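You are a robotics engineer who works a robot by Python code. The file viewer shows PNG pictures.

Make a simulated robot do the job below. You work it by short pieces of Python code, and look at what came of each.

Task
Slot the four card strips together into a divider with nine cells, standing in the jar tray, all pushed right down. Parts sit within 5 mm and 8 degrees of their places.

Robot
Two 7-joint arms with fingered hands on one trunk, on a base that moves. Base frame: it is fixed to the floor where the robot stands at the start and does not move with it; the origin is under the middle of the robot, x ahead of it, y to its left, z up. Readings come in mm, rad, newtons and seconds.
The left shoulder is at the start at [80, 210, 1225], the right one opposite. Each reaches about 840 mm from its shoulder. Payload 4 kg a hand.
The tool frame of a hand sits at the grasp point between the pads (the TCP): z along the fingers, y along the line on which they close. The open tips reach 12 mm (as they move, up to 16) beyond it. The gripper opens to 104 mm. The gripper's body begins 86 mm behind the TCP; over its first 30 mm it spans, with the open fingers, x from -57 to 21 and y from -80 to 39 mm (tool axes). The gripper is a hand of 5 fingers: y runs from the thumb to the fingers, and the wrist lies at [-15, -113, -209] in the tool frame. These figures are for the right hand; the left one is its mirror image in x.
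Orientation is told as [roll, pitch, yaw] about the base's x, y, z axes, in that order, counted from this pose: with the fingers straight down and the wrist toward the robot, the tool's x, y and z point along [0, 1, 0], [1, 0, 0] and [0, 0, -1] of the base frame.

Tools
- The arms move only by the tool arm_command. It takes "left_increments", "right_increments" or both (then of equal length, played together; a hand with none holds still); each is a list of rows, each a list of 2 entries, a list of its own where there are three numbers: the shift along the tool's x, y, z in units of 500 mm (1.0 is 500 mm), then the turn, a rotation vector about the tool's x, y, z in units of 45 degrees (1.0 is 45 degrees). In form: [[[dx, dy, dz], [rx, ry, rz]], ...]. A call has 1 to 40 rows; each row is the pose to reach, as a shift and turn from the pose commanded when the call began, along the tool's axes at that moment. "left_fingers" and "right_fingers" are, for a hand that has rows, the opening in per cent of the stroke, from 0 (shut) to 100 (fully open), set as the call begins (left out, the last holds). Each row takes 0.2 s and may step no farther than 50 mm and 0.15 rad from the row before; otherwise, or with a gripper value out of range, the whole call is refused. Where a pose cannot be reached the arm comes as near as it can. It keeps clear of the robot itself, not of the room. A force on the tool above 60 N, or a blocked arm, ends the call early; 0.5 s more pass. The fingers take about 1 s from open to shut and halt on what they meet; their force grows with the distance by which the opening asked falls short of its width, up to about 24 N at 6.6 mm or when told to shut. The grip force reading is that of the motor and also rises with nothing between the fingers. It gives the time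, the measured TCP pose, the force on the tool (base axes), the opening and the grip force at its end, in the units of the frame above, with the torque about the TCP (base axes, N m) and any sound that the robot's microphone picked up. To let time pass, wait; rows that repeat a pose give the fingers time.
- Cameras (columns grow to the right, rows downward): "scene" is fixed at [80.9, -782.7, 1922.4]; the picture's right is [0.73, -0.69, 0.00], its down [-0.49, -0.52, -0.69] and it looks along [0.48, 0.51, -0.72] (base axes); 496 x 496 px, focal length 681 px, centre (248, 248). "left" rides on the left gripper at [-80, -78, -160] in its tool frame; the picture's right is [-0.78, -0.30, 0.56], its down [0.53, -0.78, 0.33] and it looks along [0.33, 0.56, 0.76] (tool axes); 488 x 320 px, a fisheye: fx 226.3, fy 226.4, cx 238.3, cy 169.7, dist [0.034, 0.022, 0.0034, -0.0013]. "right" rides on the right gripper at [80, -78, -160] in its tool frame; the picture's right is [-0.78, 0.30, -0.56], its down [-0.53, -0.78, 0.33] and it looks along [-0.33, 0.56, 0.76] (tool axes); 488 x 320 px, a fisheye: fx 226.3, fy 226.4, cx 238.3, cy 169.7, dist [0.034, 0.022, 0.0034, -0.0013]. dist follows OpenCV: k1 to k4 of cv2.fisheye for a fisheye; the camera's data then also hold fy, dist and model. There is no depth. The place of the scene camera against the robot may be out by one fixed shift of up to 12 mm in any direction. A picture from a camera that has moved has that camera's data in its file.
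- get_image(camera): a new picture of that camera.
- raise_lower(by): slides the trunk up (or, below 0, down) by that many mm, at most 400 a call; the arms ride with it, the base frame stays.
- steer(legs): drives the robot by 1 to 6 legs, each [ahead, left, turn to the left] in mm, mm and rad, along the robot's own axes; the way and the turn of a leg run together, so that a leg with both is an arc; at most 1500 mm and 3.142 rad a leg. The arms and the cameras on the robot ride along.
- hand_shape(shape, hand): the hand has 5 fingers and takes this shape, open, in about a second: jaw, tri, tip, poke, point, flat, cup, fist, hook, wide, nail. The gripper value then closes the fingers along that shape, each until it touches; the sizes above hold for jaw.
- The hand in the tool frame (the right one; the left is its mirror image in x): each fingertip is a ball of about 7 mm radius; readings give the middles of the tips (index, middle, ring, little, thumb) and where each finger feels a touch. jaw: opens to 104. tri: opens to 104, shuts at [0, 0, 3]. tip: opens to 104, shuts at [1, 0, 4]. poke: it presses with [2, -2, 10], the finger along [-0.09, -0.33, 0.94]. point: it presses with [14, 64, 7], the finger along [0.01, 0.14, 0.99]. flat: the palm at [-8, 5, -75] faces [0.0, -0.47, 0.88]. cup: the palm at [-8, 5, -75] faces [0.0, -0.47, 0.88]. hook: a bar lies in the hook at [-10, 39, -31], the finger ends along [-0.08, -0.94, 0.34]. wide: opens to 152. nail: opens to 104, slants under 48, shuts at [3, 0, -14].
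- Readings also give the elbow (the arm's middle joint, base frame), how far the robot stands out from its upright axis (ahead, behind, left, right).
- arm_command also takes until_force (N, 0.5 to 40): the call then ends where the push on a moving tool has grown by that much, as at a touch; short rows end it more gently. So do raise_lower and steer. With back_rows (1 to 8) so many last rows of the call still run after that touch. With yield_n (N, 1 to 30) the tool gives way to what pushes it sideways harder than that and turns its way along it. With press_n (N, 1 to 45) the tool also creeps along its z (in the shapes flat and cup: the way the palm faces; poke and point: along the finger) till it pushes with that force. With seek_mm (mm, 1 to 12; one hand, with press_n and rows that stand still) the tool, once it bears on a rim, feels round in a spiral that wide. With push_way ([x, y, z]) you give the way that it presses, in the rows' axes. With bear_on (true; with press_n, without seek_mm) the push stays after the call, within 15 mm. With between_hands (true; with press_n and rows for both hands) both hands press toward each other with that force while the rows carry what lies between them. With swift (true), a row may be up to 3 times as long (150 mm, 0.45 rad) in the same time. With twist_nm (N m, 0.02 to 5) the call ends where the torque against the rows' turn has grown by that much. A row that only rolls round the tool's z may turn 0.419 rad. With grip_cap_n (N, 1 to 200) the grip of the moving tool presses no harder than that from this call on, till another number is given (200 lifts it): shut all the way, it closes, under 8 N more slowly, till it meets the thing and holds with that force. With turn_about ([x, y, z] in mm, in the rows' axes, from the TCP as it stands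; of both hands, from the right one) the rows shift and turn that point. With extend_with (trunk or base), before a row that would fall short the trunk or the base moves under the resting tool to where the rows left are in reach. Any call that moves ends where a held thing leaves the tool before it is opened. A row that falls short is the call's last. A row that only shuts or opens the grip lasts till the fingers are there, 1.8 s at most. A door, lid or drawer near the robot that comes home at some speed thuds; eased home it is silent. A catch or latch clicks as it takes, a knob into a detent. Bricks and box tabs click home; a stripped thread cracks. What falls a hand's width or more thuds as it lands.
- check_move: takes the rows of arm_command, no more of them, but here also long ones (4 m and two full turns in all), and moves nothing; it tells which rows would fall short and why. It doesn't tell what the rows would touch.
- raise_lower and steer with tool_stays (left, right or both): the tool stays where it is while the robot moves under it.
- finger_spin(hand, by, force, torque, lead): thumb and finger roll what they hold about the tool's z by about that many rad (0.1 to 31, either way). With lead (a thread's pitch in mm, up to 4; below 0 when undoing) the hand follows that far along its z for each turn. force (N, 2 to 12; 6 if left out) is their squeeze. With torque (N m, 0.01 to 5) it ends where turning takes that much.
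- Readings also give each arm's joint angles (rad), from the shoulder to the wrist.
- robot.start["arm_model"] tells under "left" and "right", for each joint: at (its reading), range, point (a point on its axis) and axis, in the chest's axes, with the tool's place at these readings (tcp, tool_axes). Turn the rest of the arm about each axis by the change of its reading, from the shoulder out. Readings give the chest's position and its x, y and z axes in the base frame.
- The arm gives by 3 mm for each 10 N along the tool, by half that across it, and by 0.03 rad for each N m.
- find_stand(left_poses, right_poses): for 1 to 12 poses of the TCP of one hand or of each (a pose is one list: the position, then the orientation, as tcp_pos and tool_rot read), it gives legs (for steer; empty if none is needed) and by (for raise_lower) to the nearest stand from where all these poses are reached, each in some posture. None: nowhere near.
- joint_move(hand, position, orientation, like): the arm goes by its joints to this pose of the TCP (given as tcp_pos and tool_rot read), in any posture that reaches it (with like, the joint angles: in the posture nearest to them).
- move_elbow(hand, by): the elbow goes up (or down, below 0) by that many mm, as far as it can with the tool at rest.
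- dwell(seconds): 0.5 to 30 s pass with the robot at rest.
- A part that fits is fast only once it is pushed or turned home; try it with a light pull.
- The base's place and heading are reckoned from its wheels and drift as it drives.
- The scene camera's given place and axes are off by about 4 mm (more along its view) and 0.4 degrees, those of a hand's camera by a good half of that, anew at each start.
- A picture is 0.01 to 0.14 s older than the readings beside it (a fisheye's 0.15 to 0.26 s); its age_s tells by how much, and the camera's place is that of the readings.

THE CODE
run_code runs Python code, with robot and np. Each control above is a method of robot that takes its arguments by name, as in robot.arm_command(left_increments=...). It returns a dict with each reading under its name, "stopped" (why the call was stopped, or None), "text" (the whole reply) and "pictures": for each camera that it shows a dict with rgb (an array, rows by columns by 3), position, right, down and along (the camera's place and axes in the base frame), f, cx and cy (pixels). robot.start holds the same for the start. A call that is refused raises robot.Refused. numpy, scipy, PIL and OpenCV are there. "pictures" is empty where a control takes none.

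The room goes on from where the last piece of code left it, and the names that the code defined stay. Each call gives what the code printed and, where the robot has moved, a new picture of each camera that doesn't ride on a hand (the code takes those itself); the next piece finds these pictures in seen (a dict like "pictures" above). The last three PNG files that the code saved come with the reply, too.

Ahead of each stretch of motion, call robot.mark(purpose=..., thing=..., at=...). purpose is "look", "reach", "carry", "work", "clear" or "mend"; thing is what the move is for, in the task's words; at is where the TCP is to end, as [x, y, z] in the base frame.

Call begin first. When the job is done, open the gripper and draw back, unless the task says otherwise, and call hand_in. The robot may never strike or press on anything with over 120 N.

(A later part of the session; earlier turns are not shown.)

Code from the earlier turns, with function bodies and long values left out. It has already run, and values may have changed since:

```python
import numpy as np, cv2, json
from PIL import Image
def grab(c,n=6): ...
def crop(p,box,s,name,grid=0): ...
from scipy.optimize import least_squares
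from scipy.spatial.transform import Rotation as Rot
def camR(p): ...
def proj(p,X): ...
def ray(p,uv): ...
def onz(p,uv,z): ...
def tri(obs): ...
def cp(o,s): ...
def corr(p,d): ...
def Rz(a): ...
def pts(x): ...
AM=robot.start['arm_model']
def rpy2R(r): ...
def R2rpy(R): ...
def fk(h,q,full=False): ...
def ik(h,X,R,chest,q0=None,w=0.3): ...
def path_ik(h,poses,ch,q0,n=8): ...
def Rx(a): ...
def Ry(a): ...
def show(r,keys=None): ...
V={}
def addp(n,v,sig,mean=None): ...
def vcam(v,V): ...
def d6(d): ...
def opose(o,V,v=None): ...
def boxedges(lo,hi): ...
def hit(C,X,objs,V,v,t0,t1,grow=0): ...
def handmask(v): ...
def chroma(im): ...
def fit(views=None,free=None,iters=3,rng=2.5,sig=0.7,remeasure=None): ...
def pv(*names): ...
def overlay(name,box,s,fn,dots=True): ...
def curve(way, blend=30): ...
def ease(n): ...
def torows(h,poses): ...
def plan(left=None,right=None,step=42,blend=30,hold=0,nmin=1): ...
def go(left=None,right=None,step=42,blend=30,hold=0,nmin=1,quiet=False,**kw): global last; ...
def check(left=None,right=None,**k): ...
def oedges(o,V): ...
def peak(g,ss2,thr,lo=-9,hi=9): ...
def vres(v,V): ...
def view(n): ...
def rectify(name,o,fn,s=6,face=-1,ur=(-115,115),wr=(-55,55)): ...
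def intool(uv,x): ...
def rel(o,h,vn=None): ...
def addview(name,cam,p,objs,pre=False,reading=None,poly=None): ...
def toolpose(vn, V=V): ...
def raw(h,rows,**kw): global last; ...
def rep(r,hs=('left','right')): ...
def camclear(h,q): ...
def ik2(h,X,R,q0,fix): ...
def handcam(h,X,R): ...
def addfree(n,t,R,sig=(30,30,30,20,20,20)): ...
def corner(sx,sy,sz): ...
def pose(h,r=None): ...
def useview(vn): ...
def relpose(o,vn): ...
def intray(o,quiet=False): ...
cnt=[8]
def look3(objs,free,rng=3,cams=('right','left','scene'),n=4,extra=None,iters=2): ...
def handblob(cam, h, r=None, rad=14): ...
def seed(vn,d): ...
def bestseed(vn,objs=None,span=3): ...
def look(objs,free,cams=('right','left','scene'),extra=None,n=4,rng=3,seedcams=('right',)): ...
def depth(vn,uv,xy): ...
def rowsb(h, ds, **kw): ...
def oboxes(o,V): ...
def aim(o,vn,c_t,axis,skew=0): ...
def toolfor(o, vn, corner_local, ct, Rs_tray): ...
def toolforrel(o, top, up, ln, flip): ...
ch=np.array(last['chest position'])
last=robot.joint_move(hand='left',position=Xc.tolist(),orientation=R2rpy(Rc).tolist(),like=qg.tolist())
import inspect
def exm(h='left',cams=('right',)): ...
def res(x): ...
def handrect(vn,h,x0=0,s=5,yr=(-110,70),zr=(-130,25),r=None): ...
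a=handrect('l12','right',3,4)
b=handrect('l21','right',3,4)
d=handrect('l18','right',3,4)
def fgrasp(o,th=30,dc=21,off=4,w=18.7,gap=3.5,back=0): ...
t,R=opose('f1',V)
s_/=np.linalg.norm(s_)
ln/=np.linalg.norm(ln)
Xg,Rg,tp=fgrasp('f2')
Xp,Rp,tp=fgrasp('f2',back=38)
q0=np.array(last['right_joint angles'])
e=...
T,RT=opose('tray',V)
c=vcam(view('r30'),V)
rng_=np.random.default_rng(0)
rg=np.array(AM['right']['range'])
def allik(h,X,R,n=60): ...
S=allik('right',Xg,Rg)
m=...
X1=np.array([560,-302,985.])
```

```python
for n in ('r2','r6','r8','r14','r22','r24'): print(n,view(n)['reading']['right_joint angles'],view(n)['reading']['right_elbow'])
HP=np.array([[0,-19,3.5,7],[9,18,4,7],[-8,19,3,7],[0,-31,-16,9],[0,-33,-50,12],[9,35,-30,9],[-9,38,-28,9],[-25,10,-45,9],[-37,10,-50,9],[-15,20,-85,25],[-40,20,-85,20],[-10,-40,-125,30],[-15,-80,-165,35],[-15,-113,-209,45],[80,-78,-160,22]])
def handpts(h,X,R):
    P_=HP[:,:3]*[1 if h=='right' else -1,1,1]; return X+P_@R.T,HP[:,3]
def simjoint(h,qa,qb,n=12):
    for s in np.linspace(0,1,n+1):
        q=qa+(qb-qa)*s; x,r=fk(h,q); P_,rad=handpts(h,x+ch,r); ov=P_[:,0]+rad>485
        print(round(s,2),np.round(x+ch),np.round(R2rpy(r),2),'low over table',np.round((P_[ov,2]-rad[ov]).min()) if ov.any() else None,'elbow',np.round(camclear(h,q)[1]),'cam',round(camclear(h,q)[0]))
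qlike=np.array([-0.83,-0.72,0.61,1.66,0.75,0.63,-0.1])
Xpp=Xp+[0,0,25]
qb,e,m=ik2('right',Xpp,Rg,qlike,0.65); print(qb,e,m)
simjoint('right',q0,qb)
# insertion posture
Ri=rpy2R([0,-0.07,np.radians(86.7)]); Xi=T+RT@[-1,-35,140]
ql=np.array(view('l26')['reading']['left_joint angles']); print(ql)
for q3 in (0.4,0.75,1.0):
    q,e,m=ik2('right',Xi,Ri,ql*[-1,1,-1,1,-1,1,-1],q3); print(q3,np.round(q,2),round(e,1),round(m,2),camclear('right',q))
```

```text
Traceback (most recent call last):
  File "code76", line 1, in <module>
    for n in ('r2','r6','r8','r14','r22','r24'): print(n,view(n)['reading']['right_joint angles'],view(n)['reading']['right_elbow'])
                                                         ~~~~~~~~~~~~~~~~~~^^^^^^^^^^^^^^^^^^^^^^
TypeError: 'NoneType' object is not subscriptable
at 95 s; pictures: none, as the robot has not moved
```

```python
for n in ('r6','r8','r14','r22','r24'): print(n,view(n)['reading']['right_joint angles'],view(n)['reading']['right_elbow'])
HP=np.array([[0,-19,3.5,7],[9,18,4,7],[-8,19,3,7],[0,-31,-16,9],[0,-33,-50,12],[9,35,-30,9],[-9,38,-28,9],[-25,10,-45,9],[-37,10,-50,9],[-15,20,-85,25],[-40,20,-85,20],[-10,-40,-125,30],[-15,-80,-165,35],[-15,-113,-209,45],[80,-78,-160,22]])
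def handpts(h,X,R):
    P_=HP[:,:3]*[1 if h=='right' else -1,1,1]; return X+P_@R.T,HP[:,3]
def simjoint(h,qa,qb,n=12):
    for s in np.linspace(0,1,n+1):
        q=qa+(qb-qa)*s; x,r=fk(h,q); P_,rad=handpts(h,x+ch,r); ov=P_[:,0]+rad>485
        print(round(s,2),np.round(x+ch),np.round(R2rpy(r),2),'low over table',np.round((P_[ov,2]-rad[ov]).min()) if ov.any() else None,'elbow',np.round(camclear(h,q)[1]),'cam',round(camclear(h,q)[0]))
qlike=np.array([-0.83,-0.72,0.61,1.66,0.75,0.63,-0.1])
Xpp=Xp+[0,0,25]
qb,e,m=ik2('right',Xpp,Rg,qlike,0.65); print(qb,e,m)
simjoint('right',q0,qb)
Ri=rpy2R([0,-0.07,np.radians(86.7)]); Xi=T+RT@[-1,-35,140]
ql=np.array(view('l26')['reading']['left_joint angles']); print(ql)
for q3 in (0.4,0.75,1.0):
    q,e,m=ik2('right',Xi,Ri,ql*[-1,1,-1,1,-1,1,-1],q3); print(q3,np.round(q,2),round(e,1),round(m,2),camclear('right',q))
```

```text
r6 [1.016, 0.766, -0.813, 1.7, 0.599, -1.529, 0.084] [319.0, -389.3, 997.9]
r8 [0.122, 1.038, -0.918, 1.433, 0.347, -1.653, 0.862] [477.2, -258.3, 1060.3]
r14 [0.927, 0.798, -0.843, 1.489, 0.567, -1.354, 0.084] [340.3, -385.1, 1002.9]
r22 [0.785, 0.97, -0.763, 1.288, 0.625, -1.353, 0.082] [389.1, -387.8, 1044.7]
r24 [0.82, 0.489, -0.201, 1.47, 1.66, -1.534, 0.382] [313.8, -303.5, 952.0]
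[-0.68 -0.83  0.51  1.8   0.7   0.63 -0.06] 0.31431270946641876 0.3179644788165754
0.0 [ 723. -284. 1007.] [0.55 0.   0.65] low over table 993.0 elbow [ 430. -379. 1083.] cam 95
0.08 [ 752. -215.  970.] [ 0.58 -0.11  0.56] low over table 958.0 elbow [ 425. -340. 1041.] cam 103
0.17 [ 767. -154.  937.] [ 0.64 -0.19  0.45] low over table 924.0 elbow [ 409. -302. 1004.] cam 109
0.25 [ 771. -106.  906.] [ 0.71 -0.25  0.31] low over table 891.0 elbow [ 381. -267.  974.] cam 112
0.33 [764. -75. 873.] [ 0.76 -0.27  0.16] low over table 859.0 elbow [ 344. -239.  950.] cam 112
0.42 [746. -63. 840.] [ 0.79 -0.27  0.  ] low over table 825.0 elbow [ 301. -219.  934.] cam 112
0.5 [720. -69. 808.] [ 0.79 -0.27 -0.14] low over table 793.0 elbow [ 253. -210.  926.] cam 112
0.58 [688. -92. 782.] [ 0.75 -0.3  -0.28] low over table 767.0 elbow [ 203. -211.  926.] cam 112
0.67 [ 652. -131.  768.] [ 0.68 -0.36 -0.38] low over table 751.0 elbow [ 156. -224.  934.] cam 112
0.75 [ 617. -180.  771.] [ 0.61 -0.47 -0.46] low over table 753.0 elbow [ 114. -246.  950.] cam 112
0.83 [ 587. -231.  796.] [ 0.53 -0.62 -0.48] low over table 775.0 elbow [  80. -276.  972.] cam 112
0.92 [ 564. -275.  842.] [ 0.45 -0.81 -0.45] low over table 820.0 elbow [  55. -311. 1002.] cam 112
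1.0 [ 549. -302.  908.] [ 0.35 -1.02 -0.33] low over table 880.0 elbow [  40. -350. 1037.] cam 112
[ 0.2   1.22 -0.74  1.09  1.4  -1.65 -0.92]
0.4 [-0.09  1.01  0.08  1.2   0.72 -2.01 -1.08] 1.6 0.0 (np.float64(47.156207379697435), array([ 470.25, -186.64, 1049.91]))
0.75 [-0.1   1.01  0.11  1.21  0.71 -2.01 -1.09] 3.2 0.0 (np.float64(46.43129523098542), array([ 469.59, -183.44, 1049.44]))
1.0 [-0.11  1.01  0.12  1.21  0.69 -2.01 -1.1 ] 4.5 0.0 (np.float64(45.876450510197344), array([ 469.11, -181.01, 1049.15]))
at 95 s; pictures: none, as the robot has not moved
```

```python
def jac(h,q):
    x0,r0=fk(h,q); J=np.zeros((6,7))
    for i in range(7):
        d=q.copy(); d[i]+=1e-4; x,r=fk(h,d); J[:,i]=np.r_[(x-x0)/1000,Rot.from_matrix(r@r0.T).as_rotvec()*.3]/1e-4
    return J
def follow(h,q,poses,n=40,show=5,blend=30):
    q=np.array(q,float); x,r=fk(h,q); at,L=curve([(x+ch,r)]+list(poses),blend); rg=np.array(AM[h]['range'])
    for i,s in enumerate(np.linspace(0,L,n+1)):
        X,R=at(s)
        for it in range(4):
            x,r=fk(h,q); e=np.r_[(X-ch-x)/1000,Rot.from_matrix(R@r.T).as_rotvec()*.3]; J=jac(h,q)
            q=np.clip(q+J.T@np.linalg.solve(J@J.T+1e-4*np.eye(6),e),rg[:,0],rg[:,1])
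        if i%show==0 or i==n:
            P_,rad=handpts(h,X,R); ov=P_[:,0]+rad>485
            print(np.round(X),np.round(q,2),'el',np.round(camclear(h,q)[1]),'cam',round(camclear(h,q)[0]),'low',np.round((P_[ov,2]-rad[ov]).min()) if ov.any() else None)
    return q
def Rth(th,yaw=0): return Rz(np.radians(yaw))@fgrasp('f2',th=th)[1]
print('rows only'); follow('right',q0,[(np.array([560,-302,985.]),Rth(50)),(Xp+[0,0,15],Rg),(Xg,Rg)])
print('to intermediate'); qi=follow('right',q0,[(np.array([520,-320,975.]),Rth(65))])
qb,e,m=ik2('right',Xp+[0,0,15],Rg,qlike,0.5); print(qb,e,m)
simjoint('right',qi,qb,8)
print(robot.check_move(right_increments=torows('right',[(X1,Rg)])).keys())
```

```text
rows only
[ 723. -284. 1007.] [ 0.66  1.13 -0.52  0.79  1.32 -1.72 -0.56] el [ 430. -379. 1083.] cam 95 low 993.0
[ 695. -287. 1003.] [ 0.81  0.9  -0.52  1.22  1.24 -1.64 -0.41] el [ 375. -380. 1026.] cam 104 low 991.0
[ 666. -290.  999.] [ 0.94  0.69 -0.51  1.55  1.14 -1.56 -0.35] el [ 324. -358.  983.] cam 107 low 985.0
[ 638. -294.  995.] [ 1.05  0.45 -0.5   1.82  1.02 -1.48 -0.36] el [ 277. -315.  949.] cam 109 low 979.0
[ 609. -297.  992.] [ 1.14  0.18 -0.47  2.03  0.93 -1.38 -0.45] el [ 235. -247.  928.] cam 108 low 973.0
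[ 580. -300.  988.] [ 1.22 -0.13 -0.41  2.18  0.92 -1.24 -0.66] el [ 201. -160.  930.] cam 106 low 967.0
[ 559. -302.  969.] [ 1.26 -0.43 -0.3   2.18  1.14 -1.07 -1.06] el [180. -77. 960.] cam 103 low 947.0
[ 552. -302.  918.] [ 1.32 -0.53 -0.22  1.9   1.6  -1.08 -1.62] el [181. -47. 977.] cam 98 low 893.0
[ 587. -303.  883.] [ 1.37 -0.45 -0.36  1.66  1.77 -1.03 -1.85] el [192. -67. 963.] cam 102 low 855.0
to intermediate
[ 723. -284. 1007.] [ 0.66  1.13 -0.52  0.79  1.32 -1.72 -0.56] el [ 430. -379. 1083.] cam 95 low 993.0
[ 698. -289. 1003.] [ 0.77  0.97 -0.53  1.11  1.27 -1.69 -0.44] el [ 391. -384. 1043.] cam 102 low 990.0
[ 672. -293.  999.] [ 0.88  0.83 -0.53  1.36  1.2  -1.66 -0.36] el [ 355. -378. 1012.] cam 105 low 987.0
[ 647. -298.  995.] [ 0.97  0.7  -0.53  1.57  1.13 -1.64 -0.31] el [ 321. -364.  985.] cam 107 low 982.0
[ 622. -302.  991.] [ 1.06  0.56 -0.53  1.76  1.05 -1.62 -0.29] el [ 289. -340.  962.] cam 108 low 977.0
[ 596. -307.  987.] [ 1.15  0.4  -0.52  1.93  0.97 -1.6  -0.32] el [ 261. -306.  943.] cam 108 low 972.0
[ 571. -311.  983.] [ 1.23  0.23 -0.5   2.08  0.89 -1.58 -0.38] el [ 236. -261.  930.] cam 106 low 967.0
[ 545. -316.  979.] [ 1.31  0.04 -0.45  2.2   0.85 -1.54 -0.5 ] el [ 218. -206.  925.] cam 103 low 962.0
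[ 520. -320.  975.] [ 1.38 -0.17 -0.37  2.29  0.85 -1.49 -0.65] el [ 208. -145.  933.] cam 99 low 957.0
[-0.59 -0.78  0.5   1.77  0.54  0.61  0.06] 5.438110689988805e-13 0.3704310016924234
0.0 [ 520. -320.  975.] [ 0.2  -0.43 -0.11] low over table 957.0 elbow [ 208. -145.  933.] cam 99
0.12 [ 551. -310.  959.] [ 0.32 -0.47 -0.26] low over table 940.0 elbow [ 185. -130.  939.] cam 109
0.25 [ 569. -299.  934.] [ 0.41 -0.47 -0.39] low over table 915.0 elbow [ 154. -124.  947.] cam 112
0.38 [ 574. -290.  905.] [ 0.45 -0.47 -0.49] low over table 887.0 elbow [ 120. -131.  956.] cam 112
0.5 [ 570. -286.  879.] [ 0.45 -0.5  -0.54] low over table 860.0 elbow [  86. -150.  967.] cam 112
0.62 [ 561. -289.  861.] [ 0.43 -0.56 -0.56] low over table 841.0 elbow [  57. -181.  980.] cam 112
0.75 [ 552. -295.  857.] [ 0.4  -0.68 -0.54] low over table 835.0 elbow [  37. -223.  994.] cam 112
0.88 [ 548. -302.  869.] [ 0.37 -0.83 -0.46] low over table 846.0 elbow [  29. -273. 1009.] cam 112
1.0 [ 549. -302.  898.] [ 0.35 -1.02 -0.33] low over table 870.0 elbow [  37. -327. 1025.] cam 112
dict_keys(['stopped', 'text', 'every row is in reach', 'right fingertips at the last pose, as now bent (base frame)', 'pictures'])
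at 95 s; pictures: scene
```

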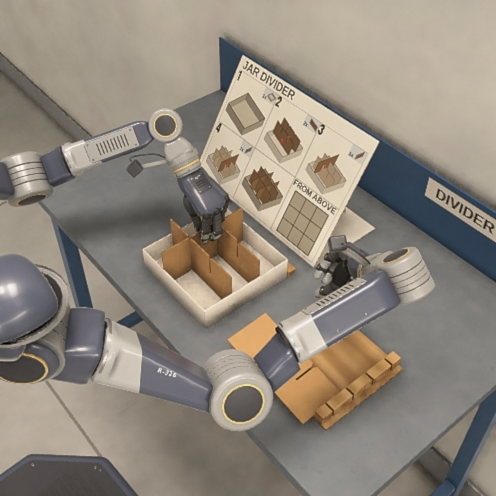

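```python
def ikj(h,X,R,q0,j,val):
    rg=np.array(AM[h]['range'])
    def f(q):
        x,r=fk(h,q); return np.r_[x-(np.array(X)-ch),200*Rot.from_matrix(r@R.T).as_rotvec(),20*(q[j]-val)]
    s=least_squares(f,np.clip(q0,rg[:,0]+1e-3,rg[:,1]-1e-3),bounds=(rg[:,0],rg[:,1]),max_nfev=80)
    return s.x,np.linalg.norm(s.fun[:6]),np.min(np.minimum(s.x-rg[:,0],rg[:,1]-s.x))
for q1 in (0.9,1.2,1.5,1.7,1.85):
    seen_=[]
    for i in range(14):
        qs=rng_.uniform(rg[:,0],rg[:,1]); qs[:4]=[q1,1.1,-1.3,1.7]
        q,e,m=ikj('right',Xg,Rg,qs,0,q1)
        if e<1 and not any(np.abs(q-a).max()<.05 for a in seen_):
            seen_.append(q); print(q1,np.round(q,2),round(m,2),camclear('right',q))
print(AM['right'])
```

```text
0.9 [ 0.9  -0.4  -0.11  1.66  1.99 -0.84 -1.93] 0.75 (np.float64(109.5629778243998), array([ 142.16, -105.03,  956.99]))
0.9 [ 0.9  -0.4  -0.11  1.66 -1.15  0.84  1.21] 0.75 (np.float64(109.56087152947005), array([ 142.17, -105.06,  956.97]))
1.2 [ 1.2  -0.42 -0.27  1.66 -1.29  0.95  1.27] 0.67 (np.float64(105.64645604622191), array([171.91, -80.16, 960.04]))
1.2 [ 1.2  -0.43 -0.27  1.66  1.85 -0.95 -1.87] 0.67 (np.float64(105.64898677081977), array([171.9 , -80.12, 960.06]))
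1.5 [ 1.5  -0.47 -0.42  1.66  1.7  -1.09 -1.84] 0.37 (np.float64(99.36460916499367), array([209.2 , -58.  , 966.66]))
1.5 [ 1.5  -0.47 -0.42  1.66 -1.44  1.09  1.3 ] 0.37 (np.float64(99.36195630209924), array([209.2 , -58.04, 966.63]))
1.7 [ 1.7  -0.52 -0.5   1.66  1.6  -1.19 -1.83] 0.17 (np.float64(93.3607007240932), array([239.79, -45.77, 973.86]))
1.7 [ 1.7  -0.52 -0.5   1.66 -1.54  1.19  1.31] 0.17 (np.float64(93.35788658937433), array([239.78, -45.82, 973.83]))
1.85 [ 1.85 -0.56 -0.55  1.66 -1.62  1.28  1.31] 0.02 (np.float64(87.6844025918154), array([266.28, -38.95, 981.19]))
1.85 [ 1.85 -0.56 -0.54  1.66  1.52 -1.28 -1.83] 0.02 (np.float64(87.68764694117343), array([266.3 , -38.9 , 981.22]))
{'at': [1.14232, 0.73897, -0.48398, 2.0944, 0.80111, -2.01394, -0.04712], 'range': [[-1.8675, 1.8675], [-1.15192, 2.16421], [-2.56563, 2.56563], [0.03491, 2.56563], [-2.86234, 2.86234], [-2.00713, 2.00713], [-3.00197, 3.00197]], 'point': [[76.6, -208.3, 70.6], [76.8, -208.4, 0.6], [102.2, -263.6, -65.8], [147.5, -384.5, -232.7], [179.8, -373.7, -140.7], [273.6, -382.0, 40.2], [315.9, -382.1, -15.5]], 'axis': [[0.0026, -0.0013, -1.0], [-0.9096, -0.4154, -0.0018], [0.2817, -0.6136, -0.7377], [-0.6631, -0.6801, 0.3125], [0.4597, -0.0406, 0.8871], [-0.0372, -0.999, -0.0264], [0.6045, -0.0014, -0.7966]], 'slides': [False, False, False, False, False, False, False], 'tcp': [387.7, -367.4, -168.6], 'tool_axes': [[-0.0002, 1.0, -0.002], [1.0, 0.0002, 0.0033], [0.0033, -0.002, -1.0]]}
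at 95 s; pictures: none, as the robot has not moved
```

```python
def chk(h,poses):
    t_=robot.check_move(**{h+'_increments':torows(h,poses)})['text']; print('\n'.join(l for l in t_.split('\n') if 'fingertips' not in l))
X1=np.array([560,-302,985.])
base_=[(X1,Rth(50)),(Xp+[0,0,15],Rg),(Xp,Rg),(Xg,Rg)]
chk('right',base_)
for nm,p in dict(back=(Xp-[25,0,0],Rg),left=(Xg+[0,25,0],Rg),right=(Xg+[0,-25,0],Rg),down=(Xg-[0,0,25],Rg),flat=(Xg,Rth(18)),yawp=(Xg,Rth(30,12)),yawm=(Xg,Rth(30,-12)),rollp=(Xg,Rx(.2)@Rg),rollm=(Xg,Rx(-.2)@Rg)).items():
    print(nm,end=': '); chk('right',base_+[p])
print('to tray'); chk('right',base_+[(Xg+[0,10,70],Rg),(np.array([620,-250,1060.]),rpy2R([0,-0.3,0.5])),(Xi,Ri),(Xi-[0,0,120],Ri)])
```

```text
every row is in reach
back: every row is in reach
left: every row is in reach
right: every row is in reach
down: every row is in reach
flat: every row is in reach
yawp: every row is in reach
yawm: every row is in reach
rollp: every row is in reach
rollm: every row is in reach
to tray
every row is in reach
at 95 s; pictures: scene
```

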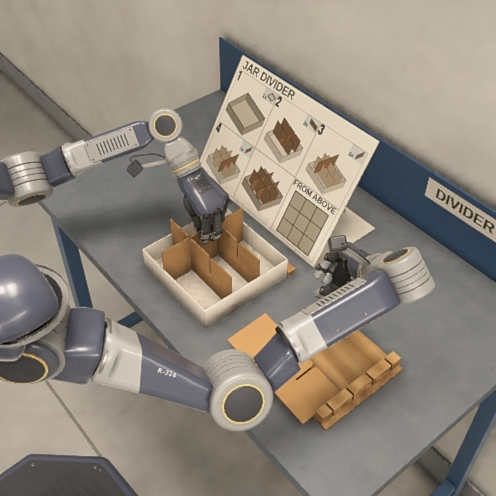

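```python
Mi=RT@np.diag([1,-1,1.])@RT.T; Xr,Rr=pose('right')
XL=T+Mi@(Xr-T); RL=Mi@Rr@np.diag([-1,1,1.]); print(XL,R2rpy(RL))
robot.mark(purpose='clear',thing='third card strip',at=XL.tolist())
r=raw('left',[[0,0,0]],left_fingers=12)
Xl,Rl=pose('left')
robot.mark(purpose='mend',thing='fallen card strip',at=(Xp+[0,0,8]).tolist())
r=go(left=[(Xl+[0,0,70],Rl),(XL,RL)],right=[(np.array([548,-302,980.]),Rth(45)),(Xp+[-6,0,35],Rg),(Xp+[0,0,8],Rg)],blend=25,hold=1,left_fingers=20,right_fingers=18)
pr=grab('right',4); pl=grab('left',3)
Image.fromarray(pr['rgb']).resize((1464,960),Image.LANCZOS).save('a.png'); Image.fromarray(pl['rgb']).resize((1464,960),Image.LANCZOS).save('b.png')
```

```text
[ 754.81  228.23 1004.  ] [-0.55  0.01 -0.76]
stopped: None
time_s: 96.2
left_tcp_pos: [699.9, 7.7, 929.0]
left_tool_rot: [0.003, -0.074, -1.596]
left_wrist_force: [0.9, 0.0, -0.3]
left_mean force: [-0.08, -0.05, 0.66]
left_wrist_torque: [0.02, -0.02, 0.0]
left_gripper_width: 11.0
left_gripper_force: 0.0
left_fingertips: [[-9.1, 14.3, 4.4], [7.5, 14.2, 4.4], [24.9, -7.3, -58.3], [36.5, -8.4, -62.7], [0.2, -14.8, 3.2]]
left_joint angles: [0.232, 0.979, -0.803, 1.058, 1.299, -1.463, -1.087]
left_elbow: [463.0, 276.1, 1045.0]
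chest position: [152.4, -0.5, 1225.7]
stopped: None
time_s: 100.6
left_tcp_pos: [753.1, 226.6, 1003.6]
left_tool_rot: [-0.555, 0.01, -0.759]
left_wrist_force: [-0.3, 0.4, 0.7]
left_wrist_torque: [0.01, 0.01, 0.0]
left_gripper_width: 17.9
left_gripper_force: 0.1
left_fingertips: [[-8.9, 18.0, 3.6], [8.0, 18.9, 4.0], [25.2, -7.8, -55.5], [36.1, -8.1, -62.4], [-0.1, -18.3, 3.2]]
left_joint angles: [0.508, 1.211, -0.576, 0.63, 1.365, -1.676, -0.618]
left_elbow: [464.2, 353.6, 1105.1]
right_tcp_pos: [547.8, -301.7, 889.9]
right_tool_rot: [0.352, -1.016, -0.335]
right_wrist_force: [-1.5, 0.5, 0.1]
right_wrist_torque: [0.01, -0.01, 0.01]
right_gripper_width: 20.2
right_gripper_force: 0.0
right_fingertips: [[8.8, 16.2, 3.9], [-8.7, 16.1, 2.9], [-24.6, -7.2, -55.0], [-35.9, -7.9, -60.9], [-0.3, -16.6, 2.3]]
right_joint angles: [1.374, -0.529, -0.222, 1.738, 1.751, -1.168, -1.824]
right_elbow: [188.2, -46.2, 976.7]
left joints allow a turn about the tool's z of: [0.349, -2.269]
right joints allow a turn about the tool's z of: [1.571, -2.269]
chest position: [151.1, 0.2, 1228.1]
at 101 s; pictures: scene, a.png, b.png
```

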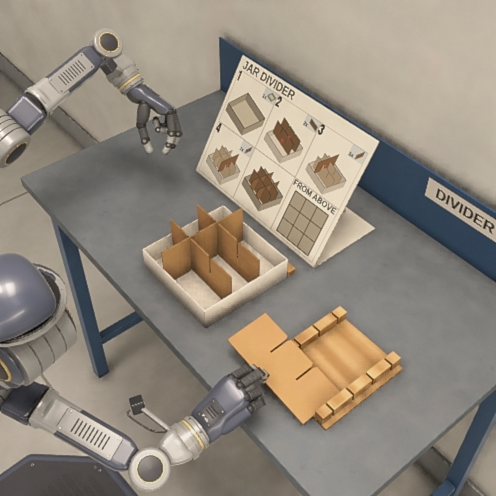

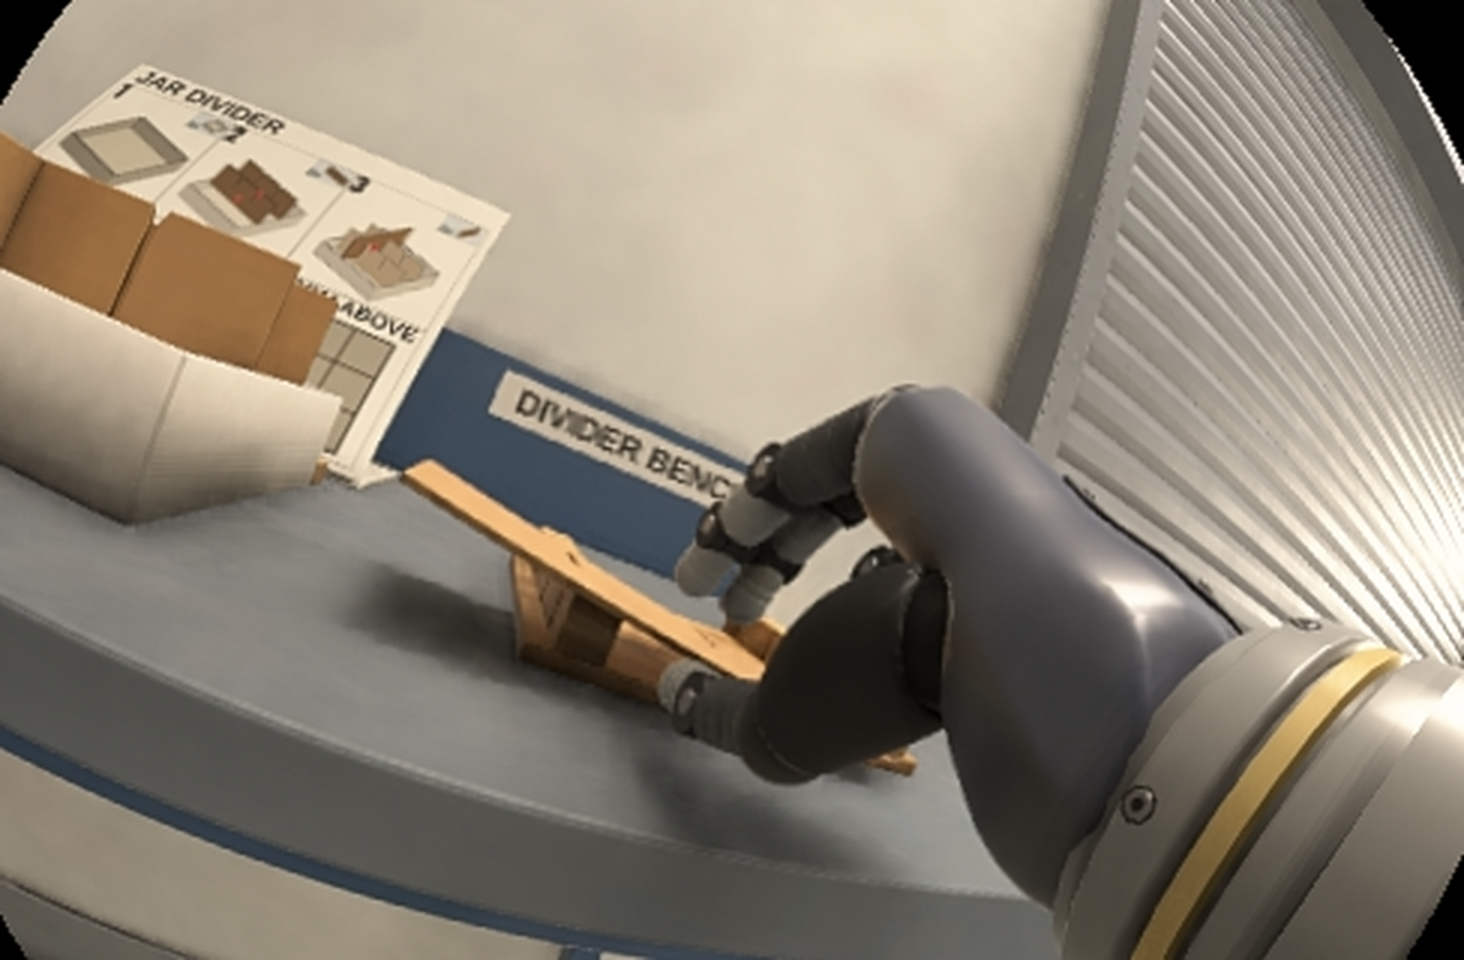

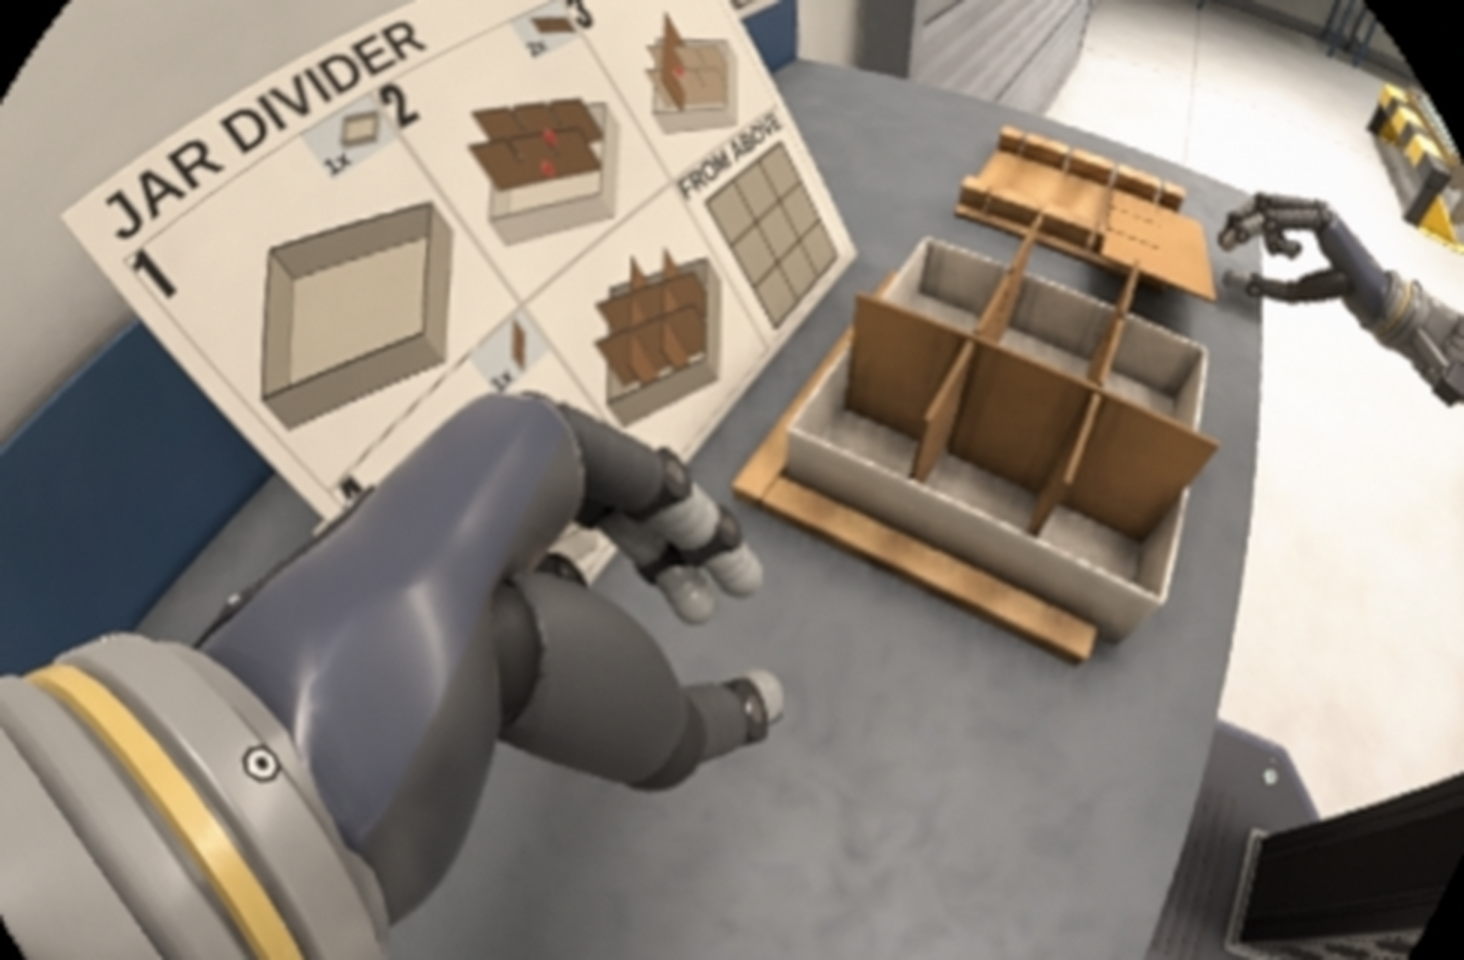

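```python
cnt[0]+=1; k=cnt[0]; print(k)
addview('r%d'%k,'right',pr,['tray','A','B','C','f2'],reading=last); addview('l%d'%k,'left',pl,['tray','A','B','C','f2'],reading=last); addview('s%d'%k,'scene',grab('scene',4),['tray','A','B','C','f2'],reading=last)
overlay('r%d'%k,(0,30,310,280),5,'a.png',False); overlay('l%d'%k,(240,30,488,230),6,'b.png',False); overlay('s%d'%k,(130,190,410,440),5,'c.png',False)
c=vcam(view('r%d'%k),V); Xr,Rr=pose('right'); tips=Xr+np.array(last['right_fingertips'])@Rr.T; print(tips,proj(c,tips),c['position'])
```

```text
31
[[ 559.52 -295.61  903.34]
 [ 558.05 -312.86  900.57]
 [ 495.76 -328.11  906.51]
 [ 489.93 -339.47  906.78]
 [ 541.53 -298.97  874.6 ]] [[231.66 192.23]
 [247.3  201.5 ]
 [303.17 220.96]
 [319.05 226.82]
 [229.22 229.65]] [ 373.99 -217.71  917.01]
at 101 s; pictures: a.png, b.png, c.png
```

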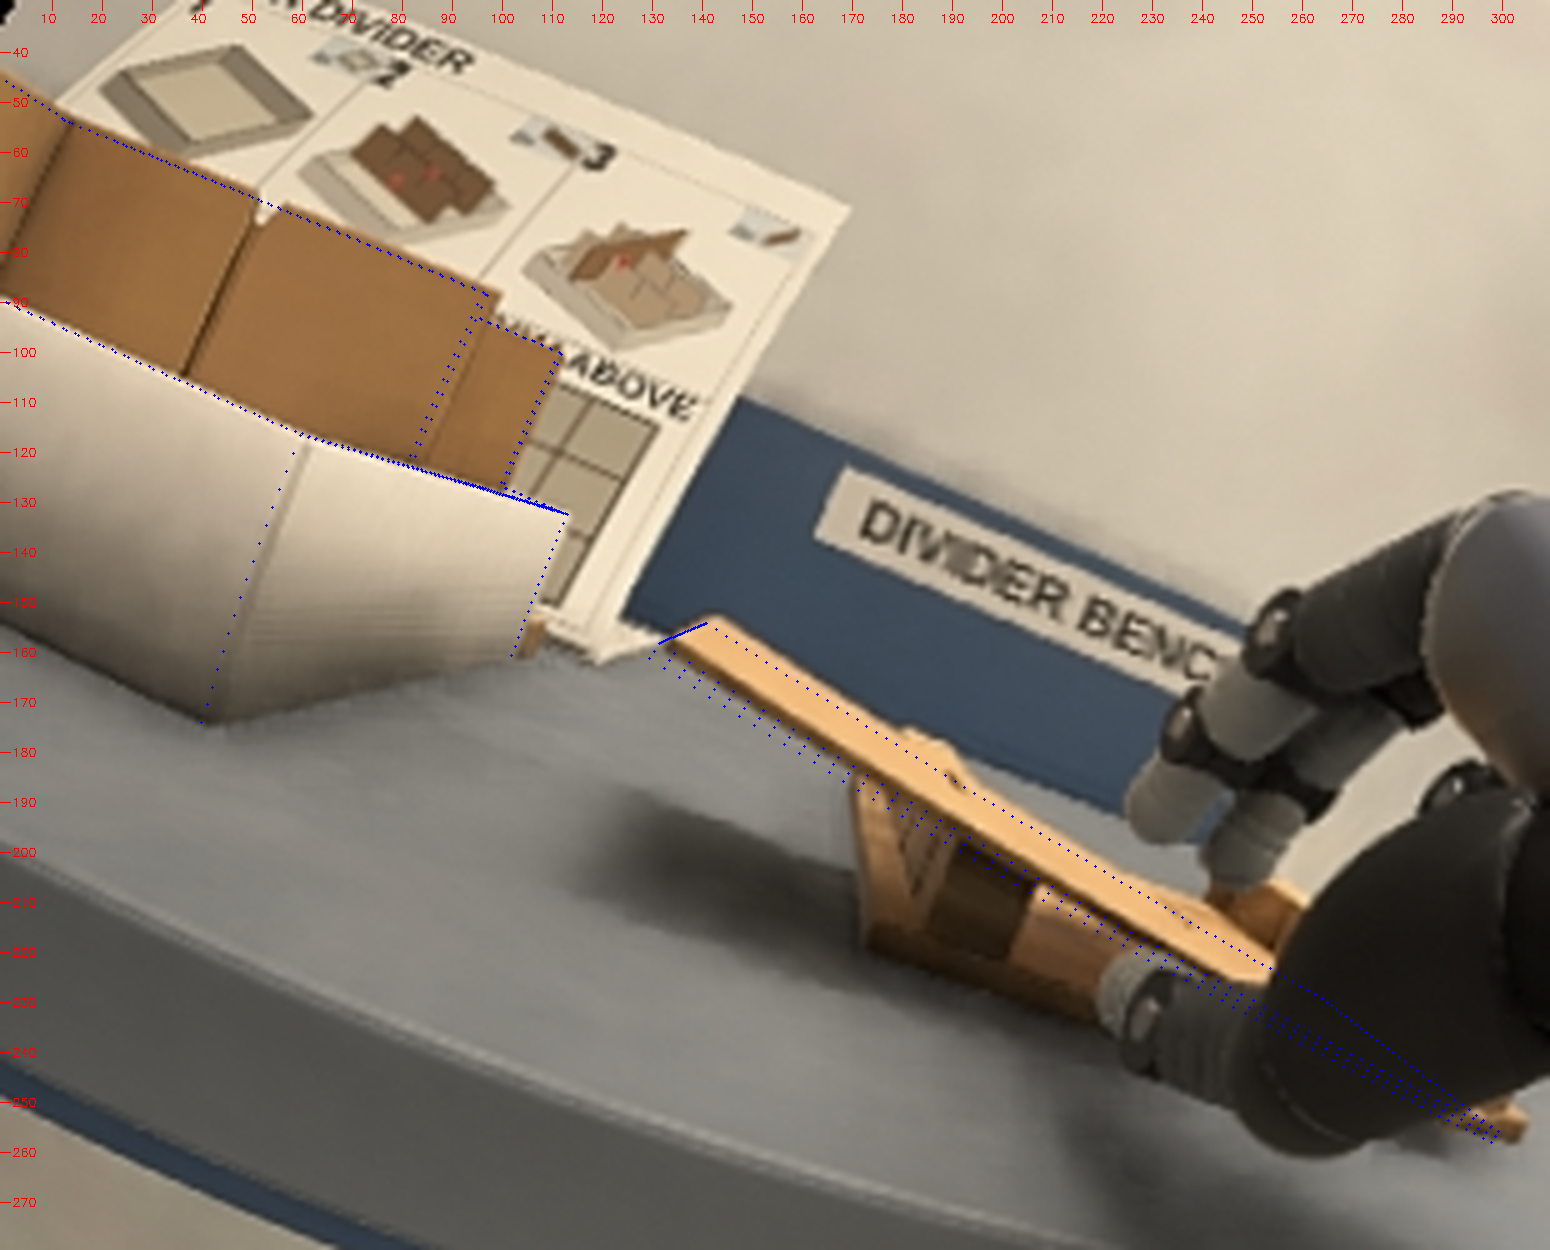

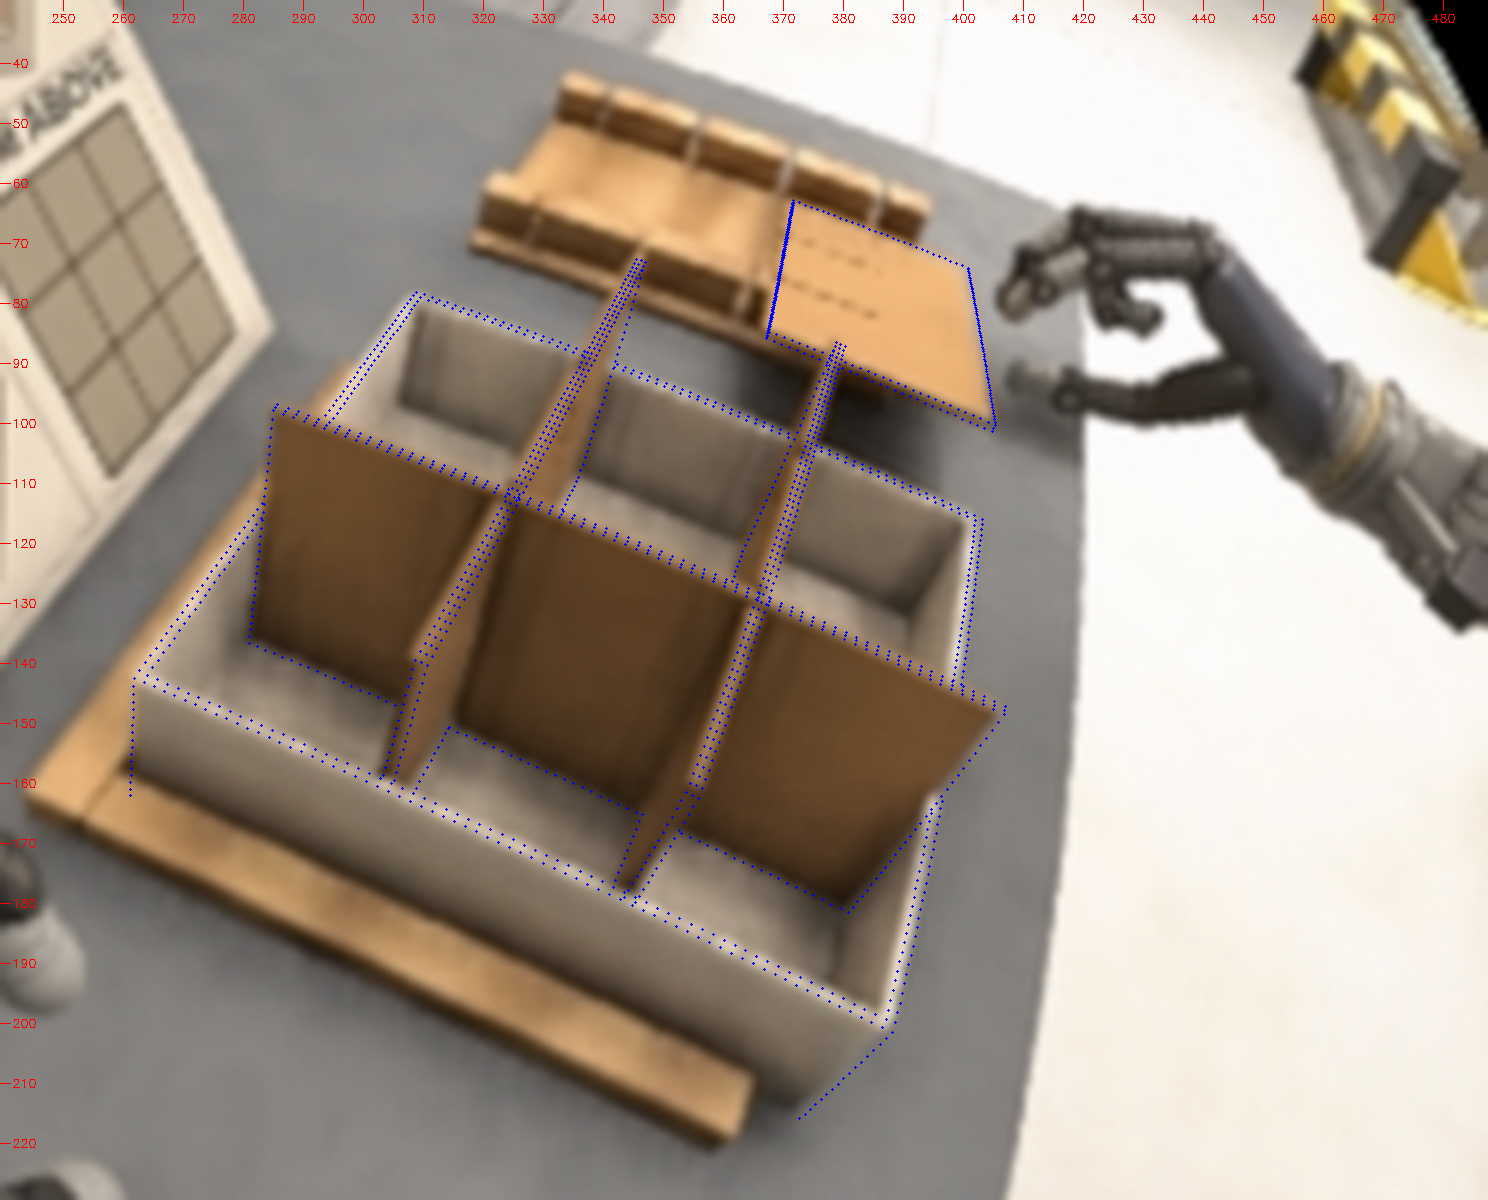

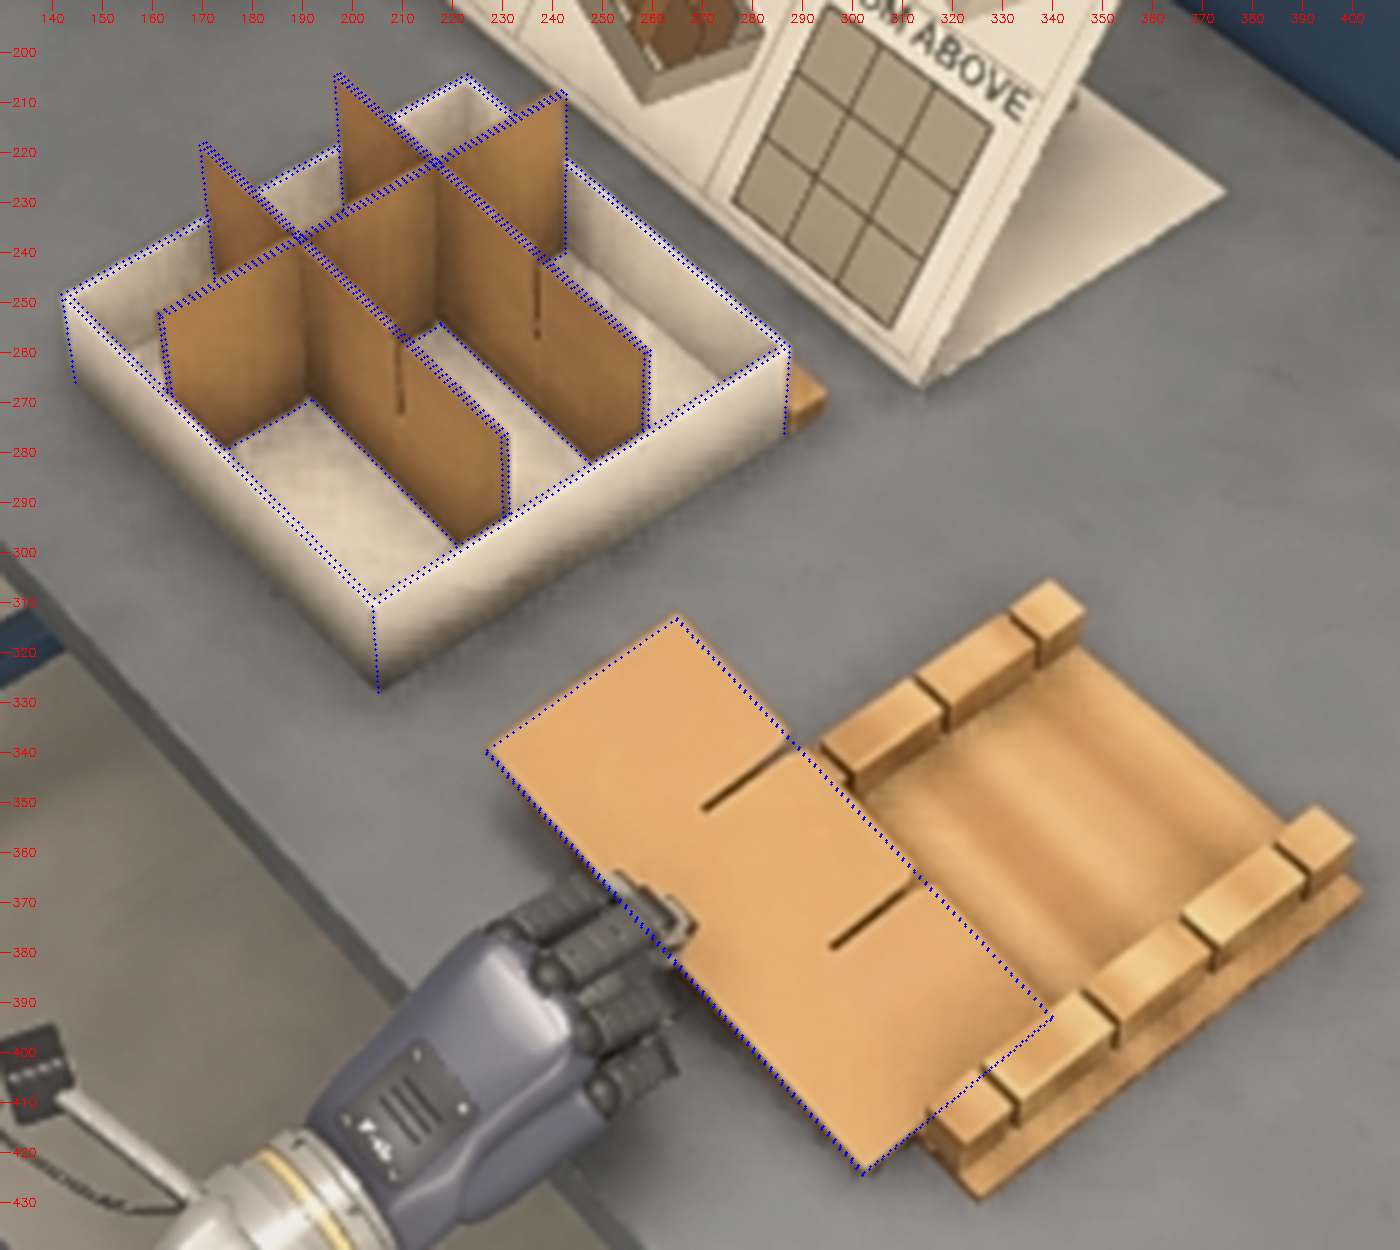

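```python
s_=opose('f2',V)[1][:,2]
Xr,Rr=pose('right')
ds=[s_*a+np.array([0,-1.5*b,-7*b]) for a,b in ((3,.4),(8,.85),(14,1),(21,1),(28,1),(34,1),(39,1),(39,1))]
robot.mark(purpose='mend',thing='fallen card strip',at=(Xr+ds[-1]).tolist())
r=rowsb('right',ds,until_force=3)
pr=grab('right',4); pl=grab('left',3); ps=grab('scene',3)
crop(pr,(90,120,330,290),6,'a.png',10); crop(pl,(340,40,470,130),9,'b.png',10); crop(ps,(200,290,410,440),6,'c.png',10)
```

```text
stopped: None
time_s: 102.7
right_tcp_pos: [588.0, -304.4, 882.3]
right_tool_rot: [0.352, -1.016, -0.335]
right_wrist_force: [-0.5, 0.4, 0.1]
right_wrist_torque: [-0.01, 0.03, 0.05]
right_gripper_width: 20.2
right_gripper_force: 0.1
right_fingertips: [[8.8, 16.2, 3.9], [-8.7, 16.1, 2.9], [-24.6, -7.2, -55.0], [-35.9, -7.9, -60.9], [-0.3, -16.6, 2.3]]
right_joint angles: [1.382, -0.452, -0.365, 1.667, 1.761, -1.033, -1.848]
right_elbow: [191.4, -69.1, 963.8]
chest position: [151.4, 0.1, 1228.1]
at 103 s; pictures: scene, a.png, b.png, c.png
```

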